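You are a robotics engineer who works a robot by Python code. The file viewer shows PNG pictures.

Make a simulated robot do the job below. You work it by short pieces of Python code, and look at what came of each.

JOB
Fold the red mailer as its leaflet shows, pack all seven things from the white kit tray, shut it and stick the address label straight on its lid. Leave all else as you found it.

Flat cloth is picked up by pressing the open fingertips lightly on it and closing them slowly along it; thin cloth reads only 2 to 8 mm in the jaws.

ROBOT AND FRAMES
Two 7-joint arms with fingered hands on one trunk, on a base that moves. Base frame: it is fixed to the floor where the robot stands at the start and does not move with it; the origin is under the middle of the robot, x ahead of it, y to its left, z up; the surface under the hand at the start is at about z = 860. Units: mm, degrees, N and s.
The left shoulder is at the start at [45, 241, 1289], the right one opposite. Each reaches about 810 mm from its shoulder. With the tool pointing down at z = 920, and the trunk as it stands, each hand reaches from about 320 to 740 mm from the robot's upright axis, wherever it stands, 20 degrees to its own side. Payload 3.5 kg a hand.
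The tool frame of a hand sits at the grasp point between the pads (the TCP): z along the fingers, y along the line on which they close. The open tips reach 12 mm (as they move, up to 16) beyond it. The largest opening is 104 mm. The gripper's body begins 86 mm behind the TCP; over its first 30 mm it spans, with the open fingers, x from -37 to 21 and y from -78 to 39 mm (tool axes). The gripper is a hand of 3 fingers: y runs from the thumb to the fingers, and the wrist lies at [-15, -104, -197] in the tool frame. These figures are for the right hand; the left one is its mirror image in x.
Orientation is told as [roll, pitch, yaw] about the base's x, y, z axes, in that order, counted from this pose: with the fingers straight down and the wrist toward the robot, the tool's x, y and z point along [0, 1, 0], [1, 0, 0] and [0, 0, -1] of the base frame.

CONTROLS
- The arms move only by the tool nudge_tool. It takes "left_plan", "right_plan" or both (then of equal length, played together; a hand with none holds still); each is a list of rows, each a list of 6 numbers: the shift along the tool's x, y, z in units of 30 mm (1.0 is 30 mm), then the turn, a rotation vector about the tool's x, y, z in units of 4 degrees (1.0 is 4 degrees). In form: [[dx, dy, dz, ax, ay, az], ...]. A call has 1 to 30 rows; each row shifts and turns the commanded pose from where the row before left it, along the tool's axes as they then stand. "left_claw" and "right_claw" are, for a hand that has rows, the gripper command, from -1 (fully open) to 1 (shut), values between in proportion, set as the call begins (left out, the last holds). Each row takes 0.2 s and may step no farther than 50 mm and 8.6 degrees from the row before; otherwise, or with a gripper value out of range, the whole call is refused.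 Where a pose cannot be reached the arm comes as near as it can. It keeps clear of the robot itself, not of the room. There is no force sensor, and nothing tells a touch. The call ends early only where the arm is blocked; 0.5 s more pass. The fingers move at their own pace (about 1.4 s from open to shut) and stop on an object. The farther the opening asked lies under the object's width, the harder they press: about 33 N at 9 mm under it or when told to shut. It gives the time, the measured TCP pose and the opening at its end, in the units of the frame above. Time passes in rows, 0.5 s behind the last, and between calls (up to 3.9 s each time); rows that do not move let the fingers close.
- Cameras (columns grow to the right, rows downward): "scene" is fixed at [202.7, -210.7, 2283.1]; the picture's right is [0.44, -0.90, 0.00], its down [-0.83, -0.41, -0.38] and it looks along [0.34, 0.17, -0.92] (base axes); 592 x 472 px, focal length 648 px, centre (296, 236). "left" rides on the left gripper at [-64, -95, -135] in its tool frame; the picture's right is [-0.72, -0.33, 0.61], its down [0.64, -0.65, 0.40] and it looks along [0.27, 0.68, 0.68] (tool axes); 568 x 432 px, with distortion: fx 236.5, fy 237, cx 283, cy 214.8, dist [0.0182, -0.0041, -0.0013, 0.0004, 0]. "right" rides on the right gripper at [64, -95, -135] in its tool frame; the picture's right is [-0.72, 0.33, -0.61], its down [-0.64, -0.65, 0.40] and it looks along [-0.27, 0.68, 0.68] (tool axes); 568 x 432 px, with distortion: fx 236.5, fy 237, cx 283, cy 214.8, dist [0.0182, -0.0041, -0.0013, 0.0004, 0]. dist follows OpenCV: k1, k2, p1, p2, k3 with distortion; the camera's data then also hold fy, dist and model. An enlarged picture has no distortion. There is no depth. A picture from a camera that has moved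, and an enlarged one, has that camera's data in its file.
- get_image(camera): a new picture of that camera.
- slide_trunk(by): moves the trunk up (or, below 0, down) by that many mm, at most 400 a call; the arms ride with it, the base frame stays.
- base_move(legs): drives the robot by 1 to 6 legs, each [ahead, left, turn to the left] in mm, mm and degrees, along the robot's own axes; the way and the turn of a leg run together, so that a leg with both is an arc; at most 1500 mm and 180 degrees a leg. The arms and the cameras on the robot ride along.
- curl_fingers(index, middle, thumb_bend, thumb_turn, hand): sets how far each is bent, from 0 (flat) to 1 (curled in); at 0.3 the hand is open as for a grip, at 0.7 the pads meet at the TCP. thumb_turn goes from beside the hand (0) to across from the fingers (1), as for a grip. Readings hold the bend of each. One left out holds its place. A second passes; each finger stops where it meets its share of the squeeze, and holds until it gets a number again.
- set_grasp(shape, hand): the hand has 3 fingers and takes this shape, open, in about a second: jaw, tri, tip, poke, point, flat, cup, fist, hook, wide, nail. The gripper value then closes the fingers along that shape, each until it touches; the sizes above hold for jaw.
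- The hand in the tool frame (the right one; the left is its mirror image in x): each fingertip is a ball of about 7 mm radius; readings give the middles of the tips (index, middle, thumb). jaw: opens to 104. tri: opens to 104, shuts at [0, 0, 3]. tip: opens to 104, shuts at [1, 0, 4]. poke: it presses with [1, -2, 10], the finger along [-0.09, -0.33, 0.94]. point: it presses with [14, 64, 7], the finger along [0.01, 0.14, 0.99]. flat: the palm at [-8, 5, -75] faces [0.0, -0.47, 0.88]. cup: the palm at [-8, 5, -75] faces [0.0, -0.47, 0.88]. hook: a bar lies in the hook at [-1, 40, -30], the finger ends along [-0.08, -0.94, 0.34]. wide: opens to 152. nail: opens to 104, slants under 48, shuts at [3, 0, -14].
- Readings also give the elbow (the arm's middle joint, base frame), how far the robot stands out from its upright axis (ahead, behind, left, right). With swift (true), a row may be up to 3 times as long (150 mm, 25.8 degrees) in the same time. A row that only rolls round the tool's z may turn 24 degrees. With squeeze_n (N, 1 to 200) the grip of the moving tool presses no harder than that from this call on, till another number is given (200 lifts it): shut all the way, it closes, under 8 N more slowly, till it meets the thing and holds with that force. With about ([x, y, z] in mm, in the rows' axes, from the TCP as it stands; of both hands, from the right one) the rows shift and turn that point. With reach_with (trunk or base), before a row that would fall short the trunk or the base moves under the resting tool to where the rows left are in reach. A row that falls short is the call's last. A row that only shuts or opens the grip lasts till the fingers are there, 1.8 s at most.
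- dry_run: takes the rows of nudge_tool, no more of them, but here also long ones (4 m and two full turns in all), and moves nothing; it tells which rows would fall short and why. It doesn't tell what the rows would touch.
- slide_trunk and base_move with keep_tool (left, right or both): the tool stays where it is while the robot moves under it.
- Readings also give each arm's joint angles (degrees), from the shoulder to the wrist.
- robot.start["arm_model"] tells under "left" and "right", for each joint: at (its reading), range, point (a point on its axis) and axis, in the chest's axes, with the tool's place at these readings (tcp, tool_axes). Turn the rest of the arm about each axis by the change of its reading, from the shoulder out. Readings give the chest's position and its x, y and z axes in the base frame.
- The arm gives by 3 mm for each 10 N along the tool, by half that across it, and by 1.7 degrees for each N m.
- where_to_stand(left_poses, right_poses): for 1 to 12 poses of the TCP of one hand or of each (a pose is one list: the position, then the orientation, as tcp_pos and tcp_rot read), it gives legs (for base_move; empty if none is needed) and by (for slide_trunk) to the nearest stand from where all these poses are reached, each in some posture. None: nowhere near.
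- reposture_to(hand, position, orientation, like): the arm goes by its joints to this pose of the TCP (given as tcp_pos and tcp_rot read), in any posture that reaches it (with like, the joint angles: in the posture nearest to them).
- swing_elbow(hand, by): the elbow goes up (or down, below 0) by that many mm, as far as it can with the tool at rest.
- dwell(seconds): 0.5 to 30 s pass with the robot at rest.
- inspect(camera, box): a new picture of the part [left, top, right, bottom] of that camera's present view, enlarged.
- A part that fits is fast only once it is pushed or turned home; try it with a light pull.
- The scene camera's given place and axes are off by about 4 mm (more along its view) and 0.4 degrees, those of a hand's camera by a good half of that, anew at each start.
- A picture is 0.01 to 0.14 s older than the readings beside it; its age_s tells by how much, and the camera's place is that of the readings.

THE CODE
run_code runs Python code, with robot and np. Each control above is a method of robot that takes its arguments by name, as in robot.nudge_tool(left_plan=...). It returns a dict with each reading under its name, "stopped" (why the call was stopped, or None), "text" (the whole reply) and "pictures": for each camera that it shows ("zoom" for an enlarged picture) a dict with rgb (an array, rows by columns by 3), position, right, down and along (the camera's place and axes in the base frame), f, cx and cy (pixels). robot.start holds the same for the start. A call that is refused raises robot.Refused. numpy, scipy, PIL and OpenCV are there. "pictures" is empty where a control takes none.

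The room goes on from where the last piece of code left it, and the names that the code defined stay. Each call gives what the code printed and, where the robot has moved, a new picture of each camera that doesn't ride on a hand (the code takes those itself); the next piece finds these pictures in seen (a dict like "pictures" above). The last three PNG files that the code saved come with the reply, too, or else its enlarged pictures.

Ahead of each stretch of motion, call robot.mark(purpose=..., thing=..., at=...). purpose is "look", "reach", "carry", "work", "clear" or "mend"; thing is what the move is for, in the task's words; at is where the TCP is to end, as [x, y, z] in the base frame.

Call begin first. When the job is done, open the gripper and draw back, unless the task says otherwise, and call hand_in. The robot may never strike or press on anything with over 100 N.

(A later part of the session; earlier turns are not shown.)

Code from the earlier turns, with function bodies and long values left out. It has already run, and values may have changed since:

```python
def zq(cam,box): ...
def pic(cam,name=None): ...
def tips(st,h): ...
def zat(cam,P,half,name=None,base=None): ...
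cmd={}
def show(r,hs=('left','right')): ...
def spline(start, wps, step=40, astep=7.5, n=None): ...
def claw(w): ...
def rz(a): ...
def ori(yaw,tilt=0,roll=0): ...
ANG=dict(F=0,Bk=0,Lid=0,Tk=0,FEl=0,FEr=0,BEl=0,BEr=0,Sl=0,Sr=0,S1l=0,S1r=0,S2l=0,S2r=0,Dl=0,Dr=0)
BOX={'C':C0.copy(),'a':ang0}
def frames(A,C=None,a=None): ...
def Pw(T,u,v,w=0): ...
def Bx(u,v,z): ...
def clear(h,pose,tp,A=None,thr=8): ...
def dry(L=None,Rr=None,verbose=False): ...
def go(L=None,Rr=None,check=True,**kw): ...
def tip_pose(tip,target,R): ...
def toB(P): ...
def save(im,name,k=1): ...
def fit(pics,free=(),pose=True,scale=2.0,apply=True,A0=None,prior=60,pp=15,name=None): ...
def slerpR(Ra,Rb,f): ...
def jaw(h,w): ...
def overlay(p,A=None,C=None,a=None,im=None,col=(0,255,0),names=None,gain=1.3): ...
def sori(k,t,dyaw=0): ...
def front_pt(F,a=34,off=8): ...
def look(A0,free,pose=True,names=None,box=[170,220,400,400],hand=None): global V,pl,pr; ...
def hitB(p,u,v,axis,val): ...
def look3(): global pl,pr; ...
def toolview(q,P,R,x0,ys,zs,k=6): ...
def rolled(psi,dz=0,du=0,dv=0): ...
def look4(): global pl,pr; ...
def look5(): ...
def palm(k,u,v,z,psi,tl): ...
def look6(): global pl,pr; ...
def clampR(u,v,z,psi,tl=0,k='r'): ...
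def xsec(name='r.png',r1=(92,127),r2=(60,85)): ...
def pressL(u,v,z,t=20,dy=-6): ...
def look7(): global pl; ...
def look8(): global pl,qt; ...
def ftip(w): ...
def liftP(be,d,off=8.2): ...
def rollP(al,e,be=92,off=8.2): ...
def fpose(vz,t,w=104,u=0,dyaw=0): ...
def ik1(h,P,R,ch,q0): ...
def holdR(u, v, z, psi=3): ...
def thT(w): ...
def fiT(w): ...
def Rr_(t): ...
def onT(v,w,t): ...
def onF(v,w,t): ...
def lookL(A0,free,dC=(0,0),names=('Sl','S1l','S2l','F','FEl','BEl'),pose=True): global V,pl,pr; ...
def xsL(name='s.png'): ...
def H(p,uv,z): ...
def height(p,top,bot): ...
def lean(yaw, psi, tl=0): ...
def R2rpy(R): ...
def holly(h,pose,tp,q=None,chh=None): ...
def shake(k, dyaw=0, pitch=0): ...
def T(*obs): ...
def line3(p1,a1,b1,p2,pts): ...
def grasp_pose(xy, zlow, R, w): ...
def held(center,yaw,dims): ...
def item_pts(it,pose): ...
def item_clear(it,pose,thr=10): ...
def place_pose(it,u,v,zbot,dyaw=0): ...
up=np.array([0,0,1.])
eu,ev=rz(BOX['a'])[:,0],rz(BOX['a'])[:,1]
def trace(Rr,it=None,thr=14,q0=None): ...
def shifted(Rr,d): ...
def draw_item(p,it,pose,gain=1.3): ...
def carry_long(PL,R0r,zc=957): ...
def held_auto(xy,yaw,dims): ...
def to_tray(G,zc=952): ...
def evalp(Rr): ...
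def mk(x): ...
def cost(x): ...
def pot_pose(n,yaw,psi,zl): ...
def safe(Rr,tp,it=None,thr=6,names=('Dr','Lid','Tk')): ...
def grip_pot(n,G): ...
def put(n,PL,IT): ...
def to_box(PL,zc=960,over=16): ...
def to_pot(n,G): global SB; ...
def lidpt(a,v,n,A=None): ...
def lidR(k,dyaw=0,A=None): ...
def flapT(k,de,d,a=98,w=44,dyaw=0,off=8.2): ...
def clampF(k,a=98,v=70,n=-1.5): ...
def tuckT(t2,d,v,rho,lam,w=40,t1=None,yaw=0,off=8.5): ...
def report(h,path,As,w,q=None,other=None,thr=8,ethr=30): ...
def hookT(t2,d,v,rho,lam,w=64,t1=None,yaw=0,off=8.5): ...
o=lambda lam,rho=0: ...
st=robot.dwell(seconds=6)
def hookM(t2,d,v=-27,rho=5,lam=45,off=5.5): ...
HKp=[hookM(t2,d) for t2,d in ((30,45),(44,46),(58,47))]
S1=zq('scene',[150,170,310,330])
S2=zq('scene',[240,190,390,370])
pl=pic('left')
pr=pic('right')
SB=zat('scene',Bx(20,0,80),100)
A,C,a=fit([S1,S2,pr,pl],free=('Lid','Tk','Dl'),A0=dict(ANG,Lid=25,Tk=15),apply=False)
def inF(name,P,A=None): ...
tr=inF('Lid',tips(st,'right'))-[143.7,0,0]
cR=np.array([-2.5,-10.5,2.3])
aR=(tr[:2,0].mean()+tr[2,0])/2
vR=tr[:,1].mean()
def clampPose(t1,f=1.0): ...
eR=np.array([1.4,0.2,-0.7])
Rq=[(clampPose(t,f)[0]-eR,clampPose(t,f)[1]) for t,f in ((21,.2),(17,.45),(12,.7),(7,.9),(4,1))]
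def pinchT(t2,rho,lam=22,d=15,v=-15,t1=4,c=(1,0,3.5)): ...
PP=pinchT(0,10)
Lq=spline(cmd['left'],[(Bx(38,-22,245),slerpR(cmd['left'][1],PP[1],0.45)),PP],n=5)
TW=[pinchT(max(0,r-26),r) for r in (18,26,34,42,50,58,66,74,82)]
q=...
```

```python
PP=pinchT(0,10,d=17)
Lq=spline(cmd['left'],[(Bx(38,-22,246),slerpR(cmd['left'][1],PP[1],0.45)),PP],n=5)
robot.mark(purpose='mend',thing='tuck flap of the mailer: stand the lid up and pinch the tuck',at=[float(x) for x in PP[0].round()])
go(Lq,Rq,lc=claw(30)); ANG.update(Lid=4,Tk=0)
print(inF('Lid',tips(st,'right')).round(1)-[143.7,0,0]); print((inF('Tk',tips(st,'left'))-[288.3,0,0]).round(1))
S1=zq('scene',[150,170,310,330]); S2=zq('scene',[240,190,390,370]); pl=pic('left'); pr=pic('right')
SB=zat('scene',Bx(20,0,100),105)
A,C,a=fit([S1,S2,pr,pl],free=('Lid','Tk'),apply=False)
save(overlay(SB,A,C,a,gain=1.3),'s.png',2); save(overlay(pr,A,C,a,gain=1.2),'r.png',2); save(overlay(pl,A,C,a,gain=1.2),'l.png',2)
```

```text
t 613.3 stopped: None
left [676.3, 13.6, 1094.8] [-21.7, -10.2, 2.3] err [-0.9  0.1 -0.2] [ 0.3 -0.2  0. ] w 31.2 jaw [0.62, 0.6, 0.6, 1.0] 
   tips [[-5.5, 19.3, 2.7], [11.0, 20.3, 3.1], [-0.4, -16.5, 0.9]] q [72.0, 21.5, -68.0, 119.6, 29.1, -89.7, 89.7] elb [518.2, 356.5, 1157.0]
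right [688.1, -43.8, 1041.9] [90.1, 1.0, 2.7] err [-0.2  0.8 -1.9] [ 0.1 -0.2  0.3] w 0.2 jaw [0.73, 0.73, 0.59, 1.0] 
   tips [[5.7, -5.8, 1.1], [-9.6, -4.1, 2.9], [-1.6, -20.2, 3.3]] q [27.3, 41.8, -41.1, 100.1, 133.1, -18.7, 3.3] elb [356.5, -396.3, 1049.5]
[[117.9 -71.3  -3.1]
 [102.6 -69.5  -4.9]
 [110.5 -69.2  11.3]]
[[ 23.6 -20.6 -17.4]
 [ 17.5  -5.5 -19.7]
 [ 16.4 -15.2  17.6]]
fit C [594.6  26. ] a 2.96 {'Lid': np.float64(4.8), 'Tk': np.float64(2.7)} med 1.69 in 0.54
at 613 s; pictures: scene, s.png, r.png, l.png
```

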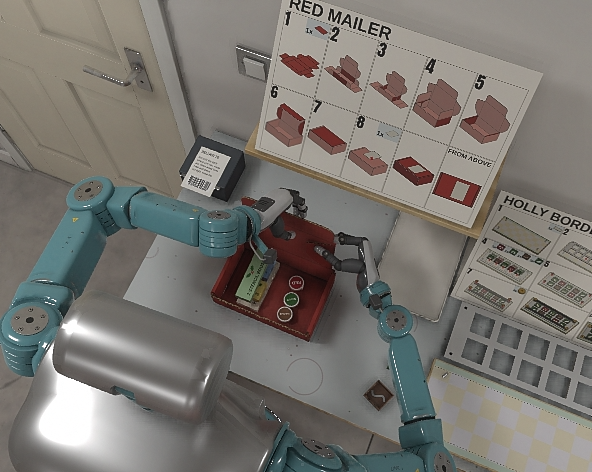

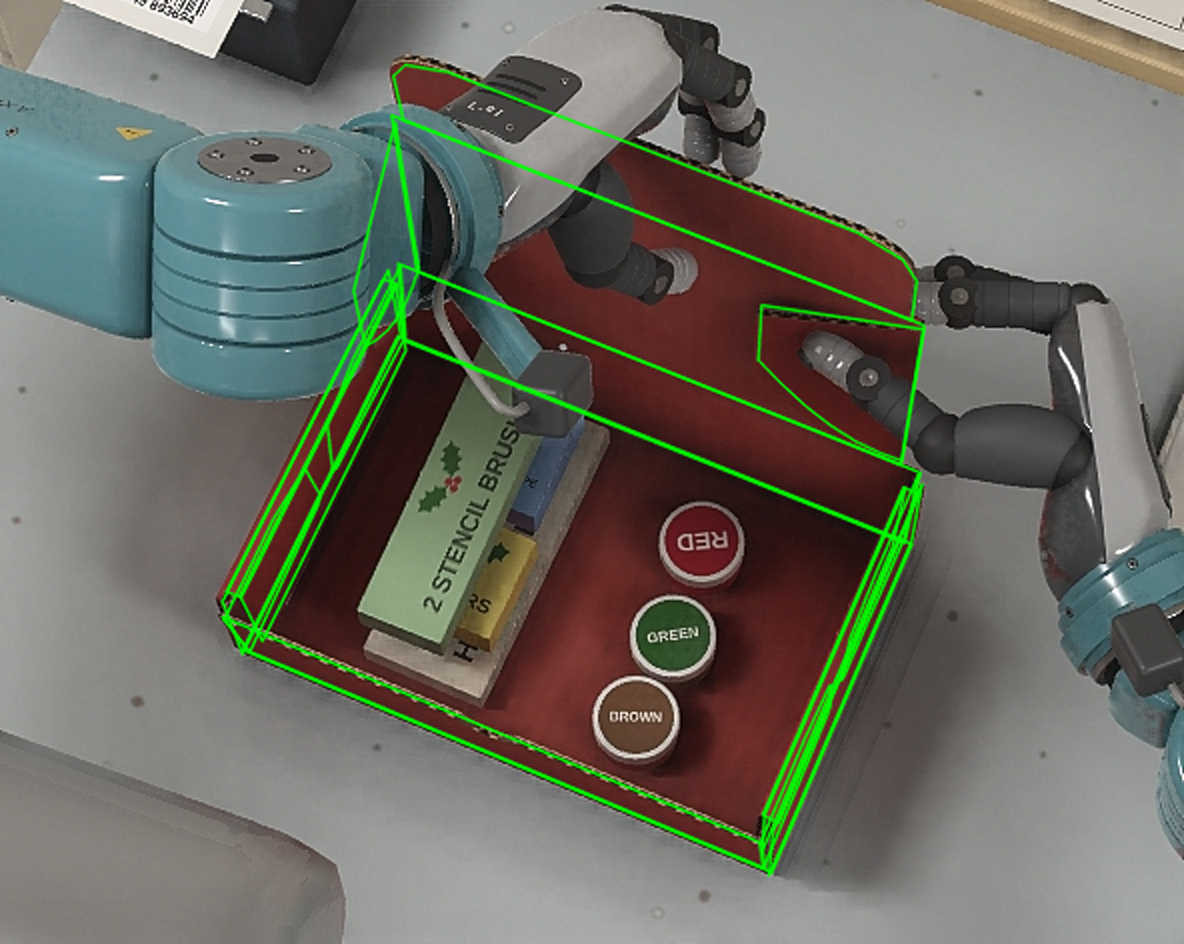

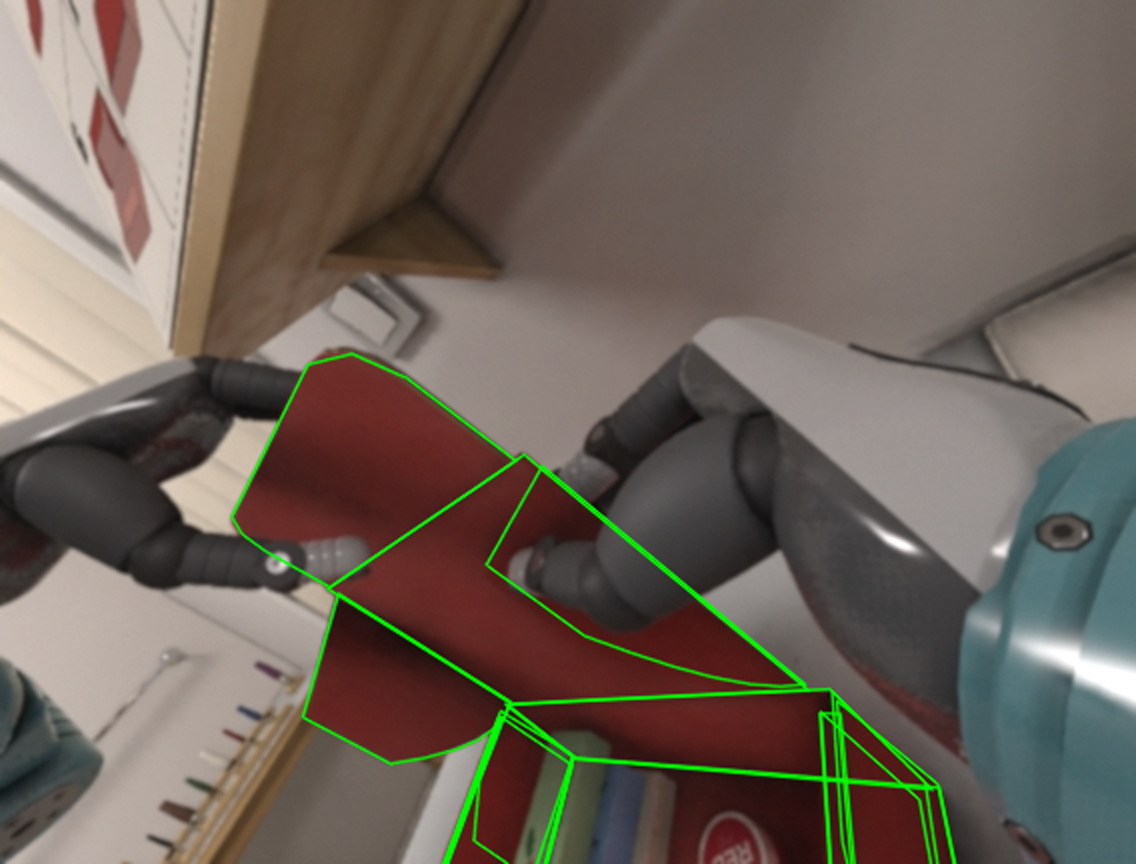

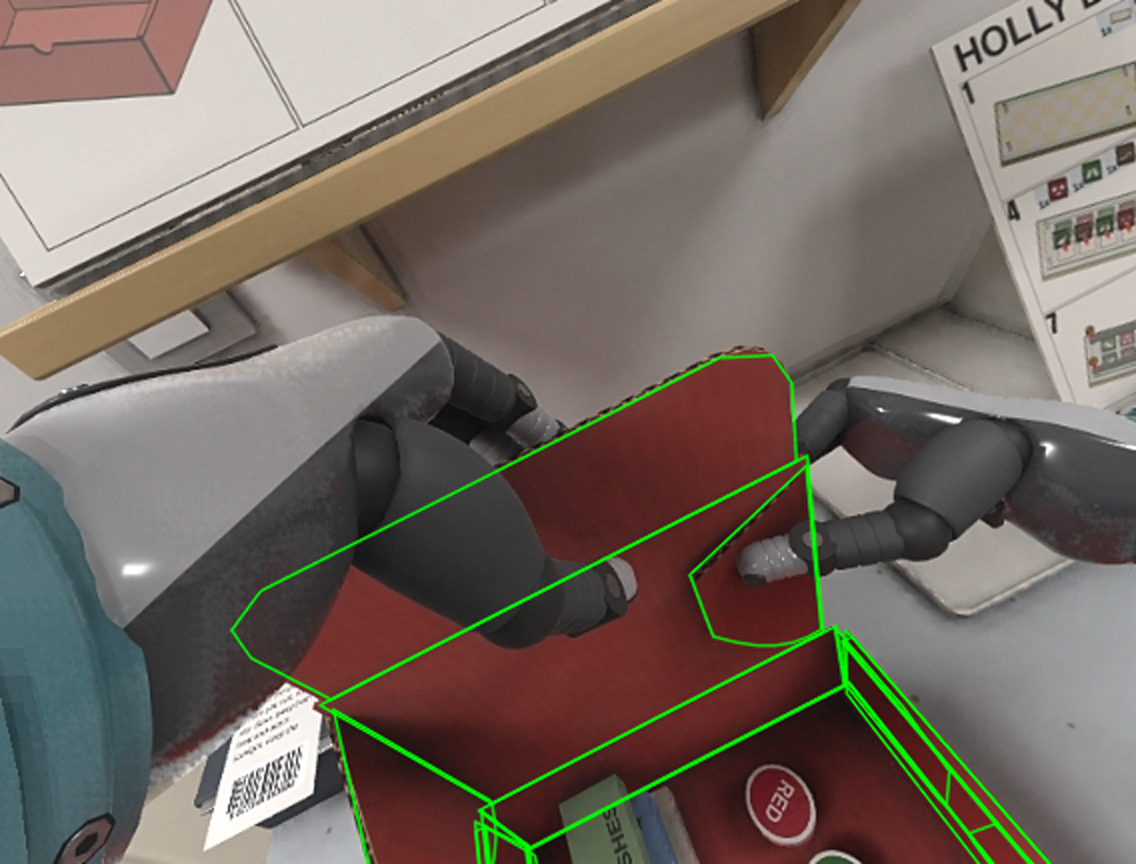

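```python
BOX['C']=np.array([593.5,25.5]); BOX['a']=2.8; ANG.update(Lid=4.5,Tk=2)
def pinchT(t2,rho,lam=22,d=17,v=-15,t1=4.5,c=(1,0,3.5),b=0):
    p=tip_pose(c,Pw(frames(dict(ANG,Lid=t1,Tk=t2))['Tk'],288.3+d,v,0),ori(BOX['a'],rho,-lam)); return (p[0]+eu*b+[0.9,0,0.2],p[1])
eu=rz(BOX['a'])@[1,0,0]; ev=rz(BOX['a'])@[0,1,0]
Rd=(cmd['right'][0]-up*3.5,cmd['right'][1])
Lq=[pinchT(t,r) for t,r in ((2,12),(2,15),(2,19),(2,24),(4,30),(10,37))]
robot.mark(purpose='work',thing='fold the tuck flap of the mailer',at=[float(x) for x in pinchT(56,82)[0].round()])
go(Lq,[Rd]*len(Lq),lc=1,squeeze_n=30)
print(inF('Lid',tips(st,'right')).round(1)-[143.7,0,0]); print((inF('Tk',tips(st,'left'),dict(ANG,Tk=10))-[288.3,0,0]).round(1))
pr=pic('right'); SB=zat('scene',Bx(20,0,100),105)
save(overlay(SB,dict(ANG,Tk=10),gain=1.3),'s.png',2); save(overlay(pr,dict(ANG,Tk=10),gain=1.2),'r.png',2)
```

```text
t 615.3 stopped: None
left [670.8, 14.8, 1092.7] [-21.8, -36.6, 2.3] err [-1.7  0.1 -1.7] [ 0.1  0.4 -0.4] w 0.1 jaw [0.7, 0.71, 0.7, 1.0] 
   tips [[-4.9, 5.8, 4.1], [12.3, 3.8, 2.7], [0.1, -6.9, 2.7]] q [67.9, 24.2, -83.5, 128.6, -8.2, -88.1, 96.0] elb [502.3, 369.2, 1130.6]
right [688.6, -43.5, 1040.7] [90.1, 0.9, 2.5] err [0.3 1.1 0.4] [ 0.1 -0.3  0.2] w 0.2 jaw [0.73, 0.73, 0.59, 1.0] 
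   tips [[5.7, -5.8, 1.1], [-11.0, -4.1, 1.7], [0.2, -20.6, 3.2]] q [27.0, 41.6, -40.8, 100.0, 133.2, -18.8, 3.1] elb [356.7, -398.5, 1045.3]
[[116.6 -72.4  -3.9]
 [ 99.9 -71.8  -5.5]
 [111.2 -70.3  10.9]]
[[ 19.8 -20.6  -3.4]
 [ 14.3  -4.1  -4.1]
 [ 13.4 -15.3   7.6]]
at 615 s; pictures: scene, s.png, r.png
```

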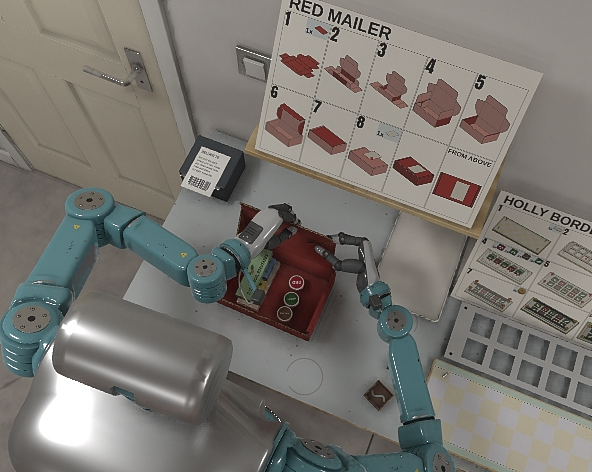

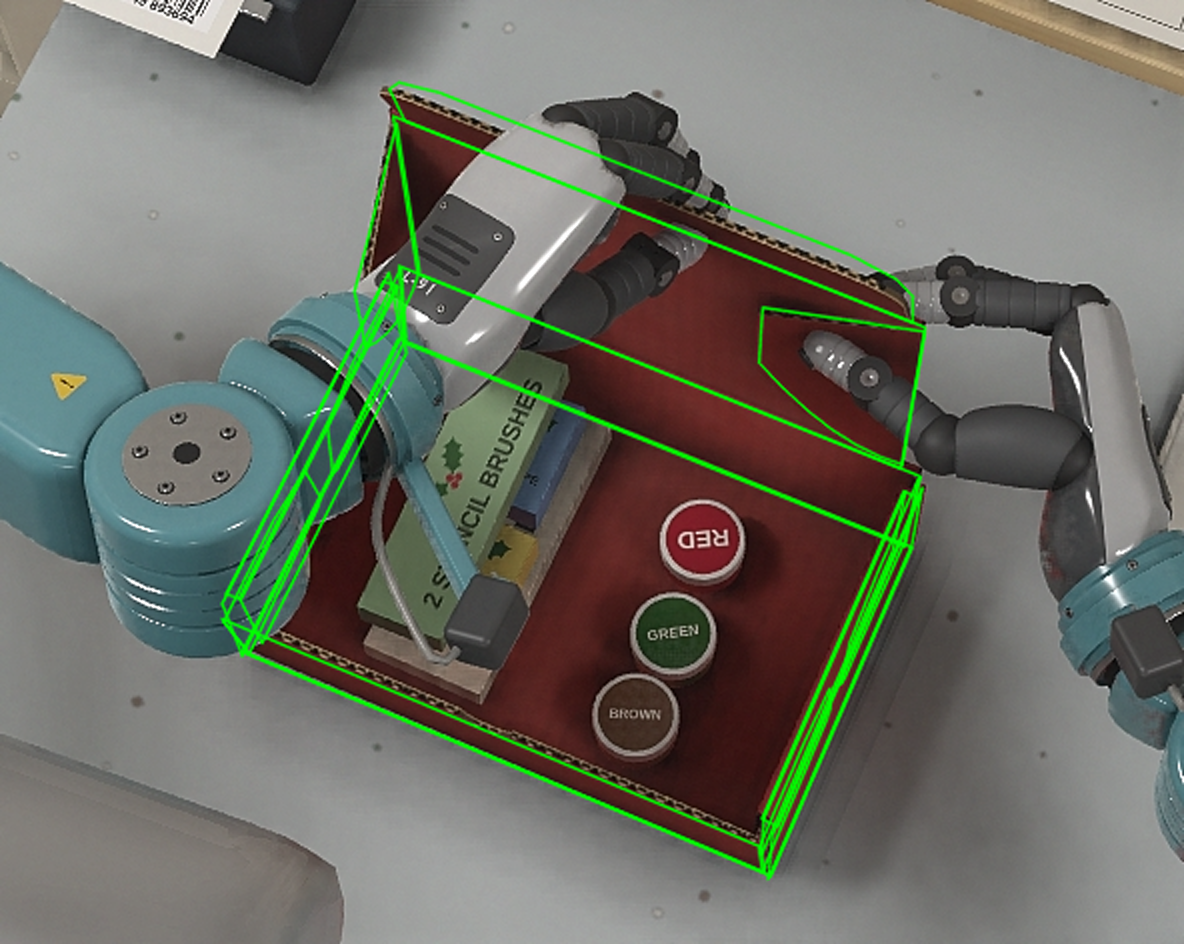

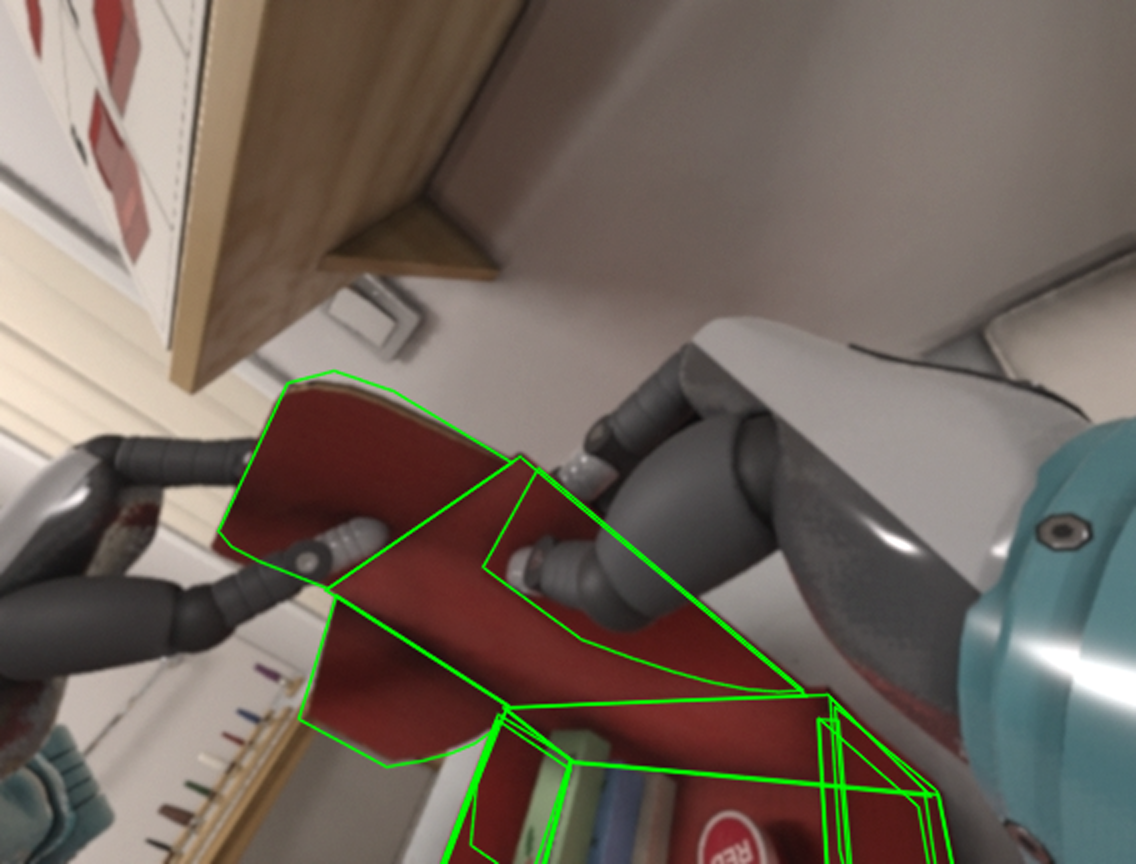

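```python
Lq=[pinchT(r-22,r,d=16,b=1.5) for r in (45,53,61,69,77,84)]
report('left',Lq[-2:],[dict(ANG,Tk=55),dict(ANG,Tk=62)],3,thr=0)
print(clear('left',Lq[-1],jaw('left',3),dict(ANG,Tk=62),thr=25))
go(Lq,None); show(st,('right',))
print(inF('Lid',tips(st,'right')).round(1)-[143.7,0,0]); print((inF('Tk',tips(st,'left'),dict(ANG,Tk=62))-[288.3,0,0]).round(1))
pr=pic('right'); SB=zat('scene',Bx(20,0,100),105)
save(overlay(SB,dict(ANG,Tk=62),gain=1.3),'s.png',2); save(overlay(pr,dict(ANG,Tk=62),gain=1.2),'r.png',2)
```

```text
[ 68. -15. 225.] [  64   22 -108  113  -65  -90  109] 0.0 Tk-tipT:-1.2 |  | hh 51
[ 67. -15. 223.] [  62   21 -109  108  -73  -90  111] 0.0 Tk-tipT:-1.0 |  | hh 50
Lid-tipI:13.2 Lid-tipM:9.4 Lid-thumb:17.7 Lid-tipT:5.6 Tk-palm:1.0 Tk-finger:7.2 Tk-tipI:0.5 Tk-tipM:3.0 Tk-thumb:7.3 Tk-tipT:-1.0
t 616.9 stopped: None
left [660.3, 14.8, 1082.4] [-21.0, -83.7, 1.5] err [-1.   0.7 -0.4] [ 0.1  0.3 -0.3] w 0.1 jaw [0.7, 0.71, 0.7, 1.0] 
   tips [[-4.9, 6.7, 4.0], [13.8, 3.7, 4.1], [-0.4, -5.9, 1.4]] q [60.4, 22.0, -107.1, 108.3, -74.3, -88.4, 111.1] elb [480.1, 356.6, 1090.1]
t 616.9 stopped: None
right [688.8, -43.7, 1040.6] [90.1, 0.9, 2.5] err [0.5 0.9 0.3] [ 0.1 -0.3  0.2] w 0.2 jaw [0.72, 0.73, 0.62, 1.0] 
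   tips [[5.3, -4.1, 1.9], [-10.4, -3.8, 2.6], [0.2, -20.6, 3.2]] q [26.9, 41.5, -40.7, 99.8, 133.2, -18.8, 2.9] elb [356.8, -395.5, 1047.3]
[[116.1 -71.9  -5.8]
 [100.4 -71.1  -6. ]
 [111.1 -70.5  10.7]]
[[ 18.8 -20.   -6. ]
 [ 11.   -2.7  -6.1]
 [ 14.7 -14.8   5.9]]
at 617 s; pictures: scene, s.png, r.png
```

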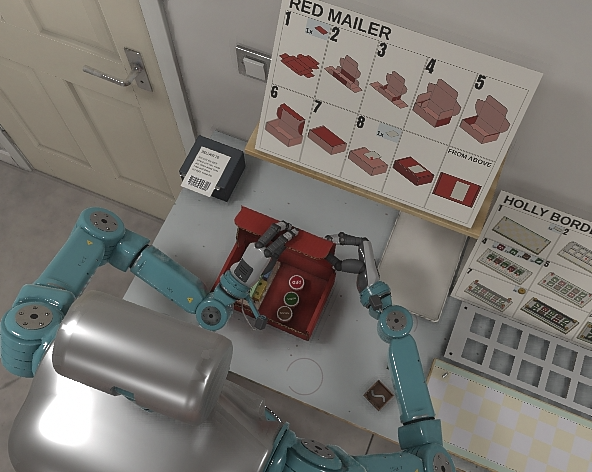

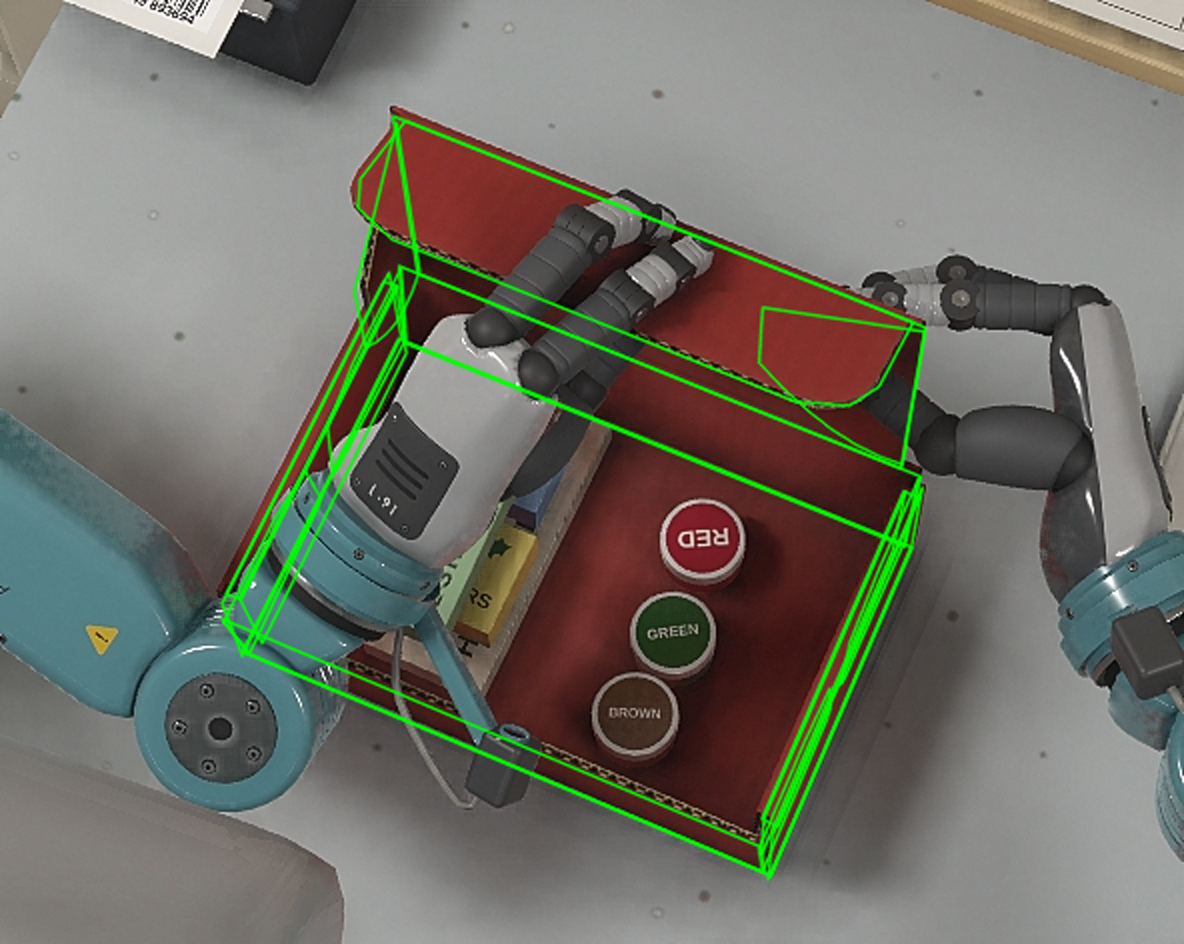

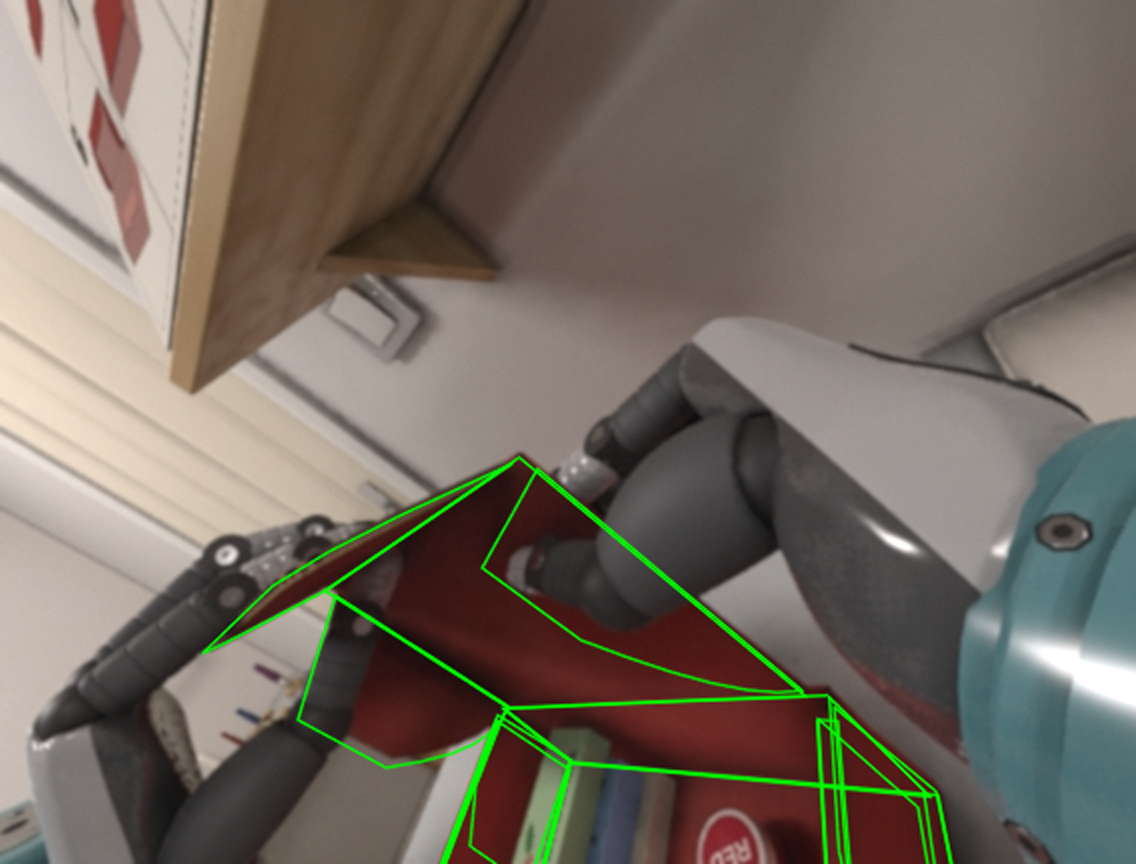

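```python
ANG.update(Tk=62,Dl=102,Lid=4.2)
def fingT(t1,t2,d,rho,lam=25,v=-42,w=50,off=7.8):
    T=frames(dict(ANG,Lid=t1,Tk=t2))['Tk']; R=ori(BOX['a'],rho,-lam)
    tp=np.array([[-6.3,w/2+7,4],[11.2,w/2+7,4]]); Q=tp@R.T@T[:3,:3]; wt=np.exp(Q[:,2]/1.5); wt/=wt.sum()
    return (Pw(T,288.3+d-wt@Q[:,0],v-Q[:,1].mean(),-off-Q[:,2].max()),R)
TR=((64,18,81,22,-13,18),(66,27,75,22,-17,34),(70,38,68,23,-24,50),(78,45,61,24,-32,50),(88,47,54,25,-39,50),(98,47,47,26,-42,50))
Ltr=[fingT(4.2,t2,d,rho,lam,v,w) for t2,d,rho,lam,v,w in TR]
print(toB(cmd['left'][0]).round())
q=np.array(st['left_joint angles'])
for p,s in zip(Ltr,TR): q=report('left',[p],[dict(ANG,Tk=s[0])],s[5],q=q,thr=6)
def ridgeR(z,u=-15,v=-113.5,t=28,w=70): return tip_pose(fiT(w),Bx(u,v,z),sori('r',t))
print('arc')
AR=[(t1,47-9*(t1-4)/76,47,26+16*min(1,(t1-4)/45)) for t1 in (12,22,33,44,55,64,71,77,82)]
Lar=[fingT(t1,99,d,rho,lam) for t1,d,rho,lam in AR]
q=report('left',Lar,[dict(ANG,Tk=99,Lid=s[0],Dr=102) for s in AR],50,q=q,other=(ridgeR(80),jaw('right',70)),thr=6)
for t1 in (4,40,60,70,80,88): print(t1,clear('right',ridgeR(80),jaw('right',70),dict(ANG,Tk=99,Lid=t1,Dr=102),thr=4))
print(dry(Ltr+Lar,None,verbose=True))
```

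```text
[ 67. -15. 223.]
[ 66. -14. 215.] [  60   22 -107  109  -72  -88  111] 0.0 Tk-palm:1.8 Tk-tipI:0.0 Tk-finger:3.8 Tk-tipM:2.0 |  | hh 44
[ 53. -18. 211.] [  59   22 -106  114  -67  -89  107] 0.0 Tk-tipI:0.0 Tk-tipM:1.1 |  | hh 42
[ 34. -25. 208.] [  58   21 -104  120  -61  -90  103] 0.0 Tk-tipI:0.1 Tk-tipM:0.0 |  | hh 51
[ 20. -33. 208.] [  56   20 -101  125  -54  -90   99] 0.0 Tk-tipI:1.9 Tk-tipM:0.0 |  | hh 57
[ 11. -40. 204.] [ 54  20 -97 128 -47 -90  97] 0.0 Tk-tipI:4.0 Tk-tipM:0.0 |  | hh 53
[  8. -42. 199.] [ 53  19 -94 130 -39 -90  96] 0.0 Tk-tipI:5.8 Tk-tipM:0.1 |  | hh 47
arc
[-11. -42. 191.] [ 51  21 -96 131 -43 -89  99] 0.0 Tk-tipM:0.1 |  | hh 68
[-34. -42. 179.] [  49   22 -100  132  -48  -87  102] 0.0 Tk-tipM:0.1 |  | hh 67
[-55. -42. 161.] [  47   24 -104  131  -54  -84  108] 0.0 Tk-tipM:0.1 |  | hh 71
[-74. -41. 140.] [  45   26 -108  129  -61  -81  115] 0.0 Tk-tipM:0.1 |  | hh 68
[-87. -41. 116.] [  43   26 -111  125  -66  -80  120] 0.0 Tk-finger:5.2 Tk-tipM:0.1 |  | hh 63
[-95. -41.  95.] [  41   26 -112  121  -69  -80  123] 0.0 Tk-finger:2.5 Tk-tipM:0.1 |  | hh 64
[-99. -41.  77.] [  40   25 -113  117  -71  -80  126] 0.0 Tk-finger:0.4 Tk-tipM:0.1 |  | hh 66
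[-100.  -41.   62.] [  39   24 -114  114  -72  -80  128] 0.0 Lid-finger:4.2 Tk-finger:-1.4 Tk-tipM:0.1 |  | hh 68
[-100.  -41.   50.] [  38   24 -114  111  -73  -80  130] 0.0 F-tipI:-2.6 F-tipM:2.6 Lid-finger:1.7 Tk-finger:-3.0 Tk-tipM:0.1 |  | hh 71
4 Sr-tipI:2.1 Sr-tipM:2.1 S1r-tipI:1.1 S1r-tipM:1.1 S2r-tipI:1.5 S2r-tipM:1.5
40 Sr-tipI:2.1 Sr-tipM:2.1 S1r-tipI:1.1 S1r-tipM:1.1 S2r-tipI:1.5 S2r-tipM:1.5
60 Lid-finger:3.6 Dr-finger:-0.7 Sr-tipI:2.1 Sr-tipM:2.1 S1r-tipI:1.1 S1r-tipM:1.1 S2r-tipI:1.5 S2r-tipM:1.5
70 Lid-finger:-2.4 Dr-finger:-2.6 Sr-tipI:2.1 Sr-tipM:2.1 S1r-tipI:1.1 S1r-tipM:1.1 S2r-tipI:1.5 S2r-tipM:1.5
80 Lid-finger:-3.8 Dr-finger:-3.8 Dr-tipM:3.5 Sr-tipI:2.1 Sr-tipM:2.1 S1r-tipI:1.1 S1r-tipM:1.1 S2r-tipI:1.5 S2r-tipM:1.5
88 Lid-tipI:1.5 Lid-tipM:1.0 Dr-tipI:1.4 Dr-tipM:1.0 Sr-tipI:2.1 Sr-tipM:2.1 S1r-tipI:1.1 S1r-tipM:1.1 S2r-tipI:1.5 S2r-tipM:1.5
DRY: left hand would fall short: row 5, 6, 7, 8, 9 (row 5: the arm would meet the robot's body; short by 8.0 mm and 5.0 degrees; another posture of the arm reaches the last pose; with reach_with the robot looks for a place from which the rows are in reach)
left fingertips at the last pose, as now bent (base frame): [[500.0, -26.0, 913.0], [506.0, -11.0, 903.0], [492.0, -22.0, 903.0]]
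False
at 617 s; pictures: scene
```

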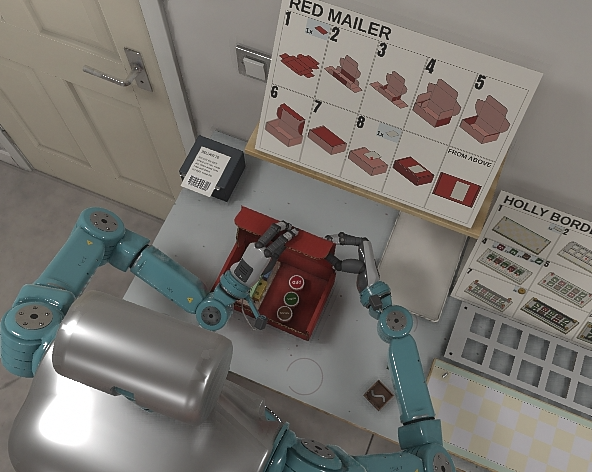

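```python
def fingT(t1,t2,d,rho,lam=25,v=-42,w=50,off=7.8,yaw=0):
    T=frames(dict(ANG,Lid=t1,Tk=t2))['Tk']; R=ori(BOX['a']+yaw,rho,-lam)
    tp=np.array([[-6.3,w/2+7,4],[11.2,w/2+7,4]]); Q=tp@R.T@T[:3,:3]; wt=np.exp(Q[:,2]/1.5); wt/=wt.sum()
    return (Pw(T,288.3+d-wt@Q[:,0],v-Q[:,1].mean(),-off-Q[:,2].max()),R)
def mk(v1,lam1,yaw1,rho1,lam2,yaw2,rho2):
    f=[.1,.25,.43,.62,.81,1]
    TR=[(t2,d,84+(rho1-84)*k,22+(lam1-22)*k,-13+(v1+13)*k,w,7.8,yaw1*k) for (t2,d,w),k in zip(((64,18,18),(66,27,34),(70,38,50),(78,45,50),(88,47,50),(98,47,50)),f)]
    L1=[fingT(4.2,*s) for s in TR]
    t1s=(12,22,33,44,55,64,71,77,81); g=[min(1,(t-4)/65) for t in t1s]
    L2=[fingT(t1,99,47-9*(t1-4)/76,rho1+(rho2-rho1)*k,lam1+(lam2-lam1)*k,v1,50,7.8,yaw1+(yaw2-yaw1)*k) for t1,k in zip(t1s,g)]
    return L1,L2,TR,t1s
for cfg in ((-35,25,-25,45,25,-45,50),(-35,20,-35,45,15,-55,50),(-35,45,-10,45,55,-15,55),(-20,25,-30,45,25,-50,50)):
    L1,L2,TR,t1s=mk(*cfg); print(cfg); dry(L1+L2,None)
```

```text
(-35, 25, -25, 45, 25, -45, 50)
(-35, 20, -35, 45, 15, -55, 50)
(-35, 45, -10, 45, 55, -15, 55)
(-20, 25, -30, 45, 25, -50, 50)
at 617 s; pictures: scene
```

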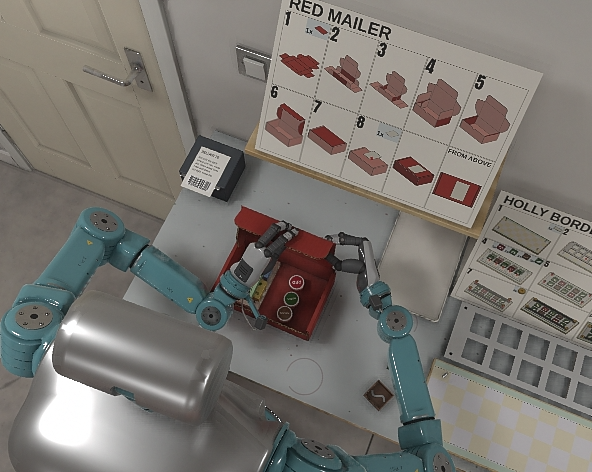

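```python
for cfg in ((-38,25,-15,47,25,-25,58),(-38,40,-8,47,45,-15,60),(-38,25,-20,47,25,-32,62)):
    L1,L2,TR,t1s=mk(*cfg); print(cfg,dry(L1+L2,None))
    q=np.array(st['left_joint angles'])
    for p,s in zip(L1,TR): q=report('left',[p],[dict(ANG,Tk=s[0])],s[5],q=q,thr=5)
    q=report('left',L2[3:],[dict(ANG,Tk=99,Lid=s,Dr=102) for s in t1s[3:]],50,q=q,other=(ridgeR(80),jaw('right',70)),thr=7)
```

```text
DRY: left hand would fall short: row 8, 9, 10, 11 (row 8: the arm would meet the robot's body; short by 15.0 mm and 1.0 degrees; another posture of the arm reaches the last pose; with reach_with the robot looks for a place from which the rows are in reach)
left fingertips at the last pose, as now bent (base frame): [[501.0, -15.0, 909.0], [512.0, -1.0, 904.0], [497.0, -9.0, 899.0]]
(-38, 25, -15, 47, 25, -25, 58) False
[ 66. -16. 215.] [  60   23 -107  110  -72  -87  112] 0.0 Tk-palm:0.1 Tk-tipI:0.0 Tk-finger:3.2 Tk-tipM:2.1 |  | hh 42
[ 53. -19. 211.] [  61   24 -107  115  -67  -85  111] 0.0 Tk-tipI:0.0 Tk-tipM:1.6 |  | hh 41
[ 35. -23. 207.] [  61   26 -107  121  -61  -83  110] 0.0 Tk-tipI:0.0 Tk-tipM:0.5 |  | hh 52
[ 20. -26. 208.] [  62   28 -106  128  -53  -81  108] 0.0 Tk-tipI:1.4 Tk-tipM:0.0 |  | hh 60
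[ 11. -29. 204.] [  64   29 -105  132  -44  -78  108] 0.0 Tk-tipI:3.7 Tk-tipM:0.0 |  | hh 57
[  6. -32. 199.] [  67   31 -103  134  -33  -74  108] 0.0 Tk-tipM:0.1 |  | hh 50
[-71. -30. 136.] [  56   31 -117  130  -62  -74  115] 0.0 Tk-tipM:0.1 |  | hh 71
[-84. -30. 111.] [  54   30 -120  124  -70  -74  119] 0.0 Tk-tipM:0.1 |  | hh 68
[-91. -30.  88.] [  52   30 -122  119  -75  -74  124] 0.0 Tk-finger:5.2 Tk-tipM:0.1 |  | hh 70
[-94. -30.  71.] [  50   29 -122  115  -79  -73  127] 0.0 Tk-finger:3.2 Tk-tipM:0.1 |  | hh 72
[-96. -30.  56.] [  48   29 -122  112  -80  -73  129] 0.0 F-tipI:5.5 F-tipM:6.6 Lid-finger:6.6 Tk-finger:1.2 Tk-tipM:0.1 | table-wrist:24.8 table-arm:21.7 | hh 75
[-96. -30.  46.] [  47   28 -122  109  -81  -73  130] 0.0 F-tipI:-4.4 F-tipM:2.7 Lid-finger:4.2 Tk-finger:-0.1 Tk-tipM:0.1 table-wrist:5.7 | table-wrist:15.0 table-arm:13.3 | hh 77
DRY: left hand would fall short: row 9, 10 (row 9: the arm would meet the robot's body; short by 25.0 mm and 3.0 degrees; another posture of the arm reaches the last pose; with reach_with the robot looks for a place from which the rows are in reach)
left fingertips at the last pose, as now bent (base frame): [[500.0, -17.0, 910.0], [512.0, -5.0, 902.0], [496.0, -11.0, 899.0]]
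(-38, 40, -8, 47, 45, -15, 60) False
[ 66. -16. 215.] [  61   23 -107  110  -72  -86  113] 0.0 Tk-palm:-0.5 Tk-tipI:0.0 Tk-finger:2.6 Tk-tipM:2.2 |  | hh 42
[ 53. -19. 211.] [  61   25 -107  115  -68  -84  114] 0.0 Tk-tipI:0.0 Tk-tipM:1.5 |  | hh 41
[ 34. -23. 207.] [  62   28 -107  121  -63  -81  115] 0.0 Tk-tipI:0.0 Tk-tipM:0.2 |  | hh 52
[ 18. -27. 208.] [  63   30 -107  127  -56  -77  116] 0.0 Tk-tipI:2.3 Tk-tipM:0.0 |  | hh 62
[  9. -30. 205.] [  65   32 -106  130  -49  -72  119] 0.0 Tk-tipM:0.1 |  | hh 57
[  6. -34. 200.] [  67   34 -105  131  -42  -66  123] 0.0 Tk-tipM:0.1 |  | hh 49
[-72. -32. 136.] [  57   33 -118  124  -73  -69  134] 0.0 Tk-tipM:0.2 |  | hh 73
[-85. -32. 111.] [  54   32 -121  118  -81  -70  139] 0.0 Tk-finger:5.6 Tk-tipM:0.2 |  | hh 70
[-92. -32.  89.] [  52   31 -122  112  -87  -70  144] 0.0 Tk-finger:3.2 Tk-tipM:0.2 | table-wrist:24.3 table-arm:21.1 | hh 71
[-95. -32.  71.] [  50   30 -122  108  -90  -70  147] 0.0 Tk-finger:1.2 Tk-tipM:0.2 table-wrist:2.5 | table-wrist:3.6 table-arm:0.3 | hh 74
[-96. -32.  56.] [  48   29 -122  104  -92  -71  149] 0.0 F-tipM:6.6 Lid-finger:5.0 Tk-finger:-0.6 Tk-tipM:0.2 table-wrist:-12.6 | table-wrist:-10.4 table-arm:-13.6 | hh 76
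[-97. -32.  46.] [  47   28 -122  101  -93  -72  151] 0.0 F-tipI:-1.9 F-tipM:2.7 Lid-finger:3.1 Tk-finger:-1.8 Tk-tipM:0.2 table-wrist:-22.7 table-thumb:4.8 table-cam:6.6 | table-wrist:-19.4 table-cam:25.2 table-arm:-22.6 | hh 78
DRY: left hand would fall short: row 9, 10 (row 9: the arm would meet the robot's body; short by 21.0 mm and 2.0 degrees; another posture of the arm reaches the last pose; with reach_with the robot looks for a place from which the rows are in reach)
left fingertips at the last pose, as now bent (base frame): [[502.0, -14.0, 908.0], [515.0, -1.0, 903.0], [499.0, -7.0, 897.0]]
(-38, 25, -20, 47, 25, -32, 62) False
[ 66. -16. 215.] [  61   23 -107  110  -72  -86  113] 0.0 Tk-palm:-0.3 Tk-tipI:0.0 Tk-finger:2.9 Tk-tipM:2.2 |  | hh 42
[ 53. -19. 211.] [  61   25 -107  115  -67  -84  112] 0.0 Tk-tipI:0.0 Tk-tipM:1.7 |  | hh 41
[ 35. -22. 207.] [  62   28 -107  122  -61  -81  112] 0.0 Tk-tipI:0.0 Tk-tipM:0.7 |  | hh 53
[ 20. -25. 207.] [  64   30 -107  128  -53  -77  111] 0.0 Tk-tipI:1.2 Tk-tipM:0.0 |  | hh 60
[ 11. -28. 204.] [  67   32 -106  132  -44  -73  111] 0.0 Tk-tipI:3.7 Tk-tipM:0.0 |  | hh 57
[  7. -30. 199.] [  71   35 -106  134  -34  -67  112] 0.0 Tk-tipM:0.1 |  | hh 50
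[-70. -29. 135.] [  60   34 -119  128  -68  -67  122] 0.0 Tk-tipM:0.1 |  | hh 72
[-83. -28. 109.] [  57   33 -122  122  -77  -67  127] 0.0 Tk-tipM:0.2 |  | hh 69
[-89. -28.  87.] [  54   32 -122  116  -84  -67  132] 0.0 Tk-finger:5.4 Tk-tipM:0.2 |  | hh 71
[-93. -28.  69.] [  51   32 -122  111  -88  -67  136] 0.0 Tk-finger:3.4 Tk-tipM:0.2 | table-wrist:15.8 table-arm:12.5 | hh 74
[-94. -28.  54.] [  50   31 -122  107  -90  -67  138] 0.0 F-tipI:5.2 F-tipM:6.5 Lid-finger:6.7 Tk-finger:1.5 Tk-tipM:0.2 table-wrist:0.2 | table-wrist:1.2 table-arm:-2.1 | hh 77
[-94. -28.  44.] [  49   30 -122  105  -91  -68  140] 0.0 F-tipI:-3.9 F-tipM:2.7 Lid-finger:4.4 Tk-finger:0.2 Tk-tipM:0.2 table-wrist:-9.9 table-thumb:3.8 table-cam:2.7 | table-wrist:-8.6 table-cam:27.5 table-arm:-11.8 | hh 79
at 617 s; pictures: scene
```

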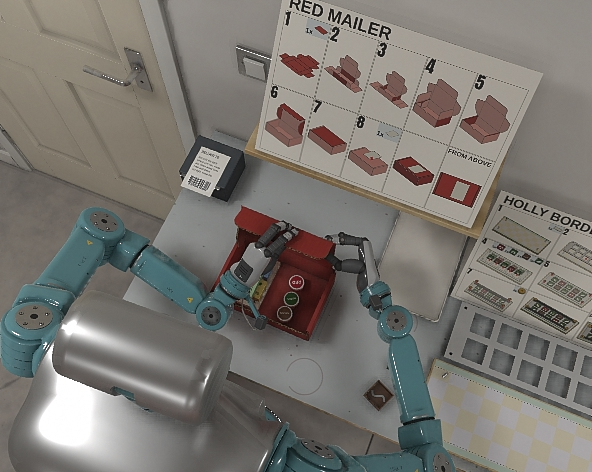

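```python
def thumbAt(u,v,z,rho,lam,w=40): return tip_pose(thT(w),Bx(u,v,z),ori(BOX['a'],rho,-lam))
o=lambda rho,lam: ori(BOX['a'],rho,-lam)
wp=[(Bx(52,-17,238),o(72,26)),(Bx(38,-20,264),o(56,33)),thumbAt(32,-26,277,42,39),thumbAt(58,-30,287,31,44),thumbAt(70,-32,270,23,46)]
Lsw=[cmd['left']]+spline(cmd['left'],wp,step=30,astep=8)
FO=((38,52,17),(54,48,10),(70,44,3),(85,41,-4),(99,38,-11))
Lfo=[tuckT(t2,d,-34,rho,46,t1=4.2,off=8) for t2,d,rho in FO]
q=report('left',Lsw,[dict(ANG,Tk=t) for t in ([50,42,34]+[28]*20)],40,thr=6)
q=report('left',Lfo,[dict(ANG,Tk=s[0]) for s in FO],40,q=q,thr=6)
def ridgeR(z,u=-15,v=-113.5,t=28,w=90): return tip_pose(fiT(w),Bx(u,v,z),sori('r',t))
CG=((14,-14),(24,-11),(34,-2),(45,8),(56,18),(65,26),(72,32),(77,36))
Lar=[tuckT(99,38,-34,rho,46,t1=t1,off=8) for t1,rho in CG]
q=report('left',Lar,[dict(ANG,Tk=99,Lid=s[0],Dr=102) for s in CG],40,q=q,other=(ridgeR(80),jaw('right',90)),thr=6)
for t1 in (60,70,80,88): print(t1,clear('right',ridgeR(80),jaw('right',90),dict(ANG,Tk=99,Lid=t1,Dr=102),thr=1))
print(dry(Lsw+Lfo+Lar,None))
```

```text
[ 67. -15. 223.] [  60   22 -107  108  -74  -89  111] 0.0 Tk-finger:5.7 |  | hh 43
[ 58. -16. 231.] [  61   24 -105  116  -67  -87  109] 0.0  |  | hh 46
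[ 50. -17. 241.] [  63   26 -103  123  -59  -85  107] 0.0 Tk-tipI:0.7 Tk-tipM:5.3 |  | hh 53
[ 42. -18. 251.] [  64   27 -101  129  -50  -84  106] 0.0 Tk-tipI:-4.0 Tk-tipM:-0.6 |  | hh 63
[ 38. -20. 262.] [ 67  29 -97 134 -40 -82 106] 0.0 Tk-tipM:3.1 |  | hh 74
[ 41. -22. 279.] [ 70  30 -92 137 -28 -80 107] 0.0  |  | hh 86
[ 49. -24. 296.] [ 73  32 -87 137 -14 -77 108] 0.0  |  | hh 98
[ 64. -26. 301.] [ 76  33 -83 134  -4 -71 111] 0.0  |  | hh 100
[ 83. -28. 303.] [ 77  34 -80 130   6 -64 112] 0.0  | shelf-finger:9.8 leaflet-finger:20.7 | hh 99
[ 95. -30. 283.] [ 77  35 -79 125  13 -59 113] 0.0 Tk-thumb:-1.7 | shelf-palm:26.4 shelf-finger:6.5 leaflet-finger:22.4 | hh 81
[ 84. -32. 271.] [ 77  34 -79 125  19 -60 113] 0.0 Tk-thumb:-4.5 Tk-tipT:1.1 | shelf-finger:21.6 | hh 75
[ 77. -32. 257.] [ 78  34 -79 124  26 -60 114] 0.0 Tk-thumb:0.1 Tk-tipT:0.9 |  | hh 67
[ 73. -32. 241.] [ 78  34 -79 122  33 -60 113] 0.0 Tk-thumb:4.4 Tk-tipT:0.6 |  | hh 51
[ 71. -32. 227.] [ 78  34 -79 119  41 -58 112] 0.0 Tk-tipT:0.2 |  | hh 39
[ 72. -32. 214.] [ 78  33 -79 115  49 -57 109] 0.0 Tk-tipT:-0.1 |  | hh 28
[ 48. -32. 204.] [ 77  34 -79 119  49 -59 113] 0.0 Lid-tipI:5.5 Lid-tipM:0.8 Tk-tipT:-0.3 |  | hh 110
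[ 25. -32. 193.] [ 74  34 -80 125  40 -61 117] 0.0 Lid-palm:5.4 Lid-tipI:2.9 Lid-tipM:-3.1 Tk-palm:5.4 Tk-tipT:-0.4 |  | hh 100
[  4. -32. 181.] [ 68  35 -83 131  23 -65 121] 0.0 Lid-palm:4.9 Lid-tipI:2.5 Lid-tipM:-3.7 Tk-palm:4.9 Tk-tipT:-0.4 |  | hh 89
[-16. -32. 164.] [ 61  34 -88 135   2 -68 122] 0.0 Lid-palm:4.3 Lid-tipI:2.1 Lid-tipM:-4.4 Tk-palm:4.3 Tk-tipT:-0.5 |  | hh 79
[-32. -32. 143.] [ 54  34 -93 135 -19 -69 122] 0.0 Lid-palm:3.8 Lid-tipI:1.6 Lid-tipM:-5.0 Tk-palm:3.8 Tk-tipT:-0.5 |  | hh 71
[-41. -32. 124.] [ 49  34 -98 132 -35 -68 124] 0.0 Lid-palm:3.3 Lid-tipI:1.1 Lid-tipM:-5.7 Tk-palm:3.3 Tk-tipT:-0.5 |  | hh 66
[-47. -32. 109.] [  46   33 -101  128  -47  -67  126] 0.0 Lid-palm:2.8 Lid-tipI:0.6 Lid-tipM:-6.3 Tk-palm:2.8 Tk-tipT:-0.5 |  | hh 63
[-49. -32.  97.] [  44   32 -103  124  -55  -67  129] 0.0 F-thumb:4.0 Lid-palm:2.3 Lid-tipI:0.1 Lid-tipM:-7.0 Tk-palm:2.3 Tk-tipT:-0.5 |  | hh 61
60 
70 
80 Lid-finger:-0.4 Dr-finger:-0.4
88 
DRY: left hand would fall short: row 22, 23 (row 22: the arm would meet the robot's body; short by 15.0 mm and 6.0 degrees; another posture of the arm reaches the last pose; with reach_with the robot looks for a place from which the rows are in reach)
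left fingertips at the last pose, as now bent (base frame): [[551.0, -14.0, 960.0], [556.0, 0.0, 949.0], [542.0, -10.0, 952.0]]
False
at 617 s; pictures: scene
```

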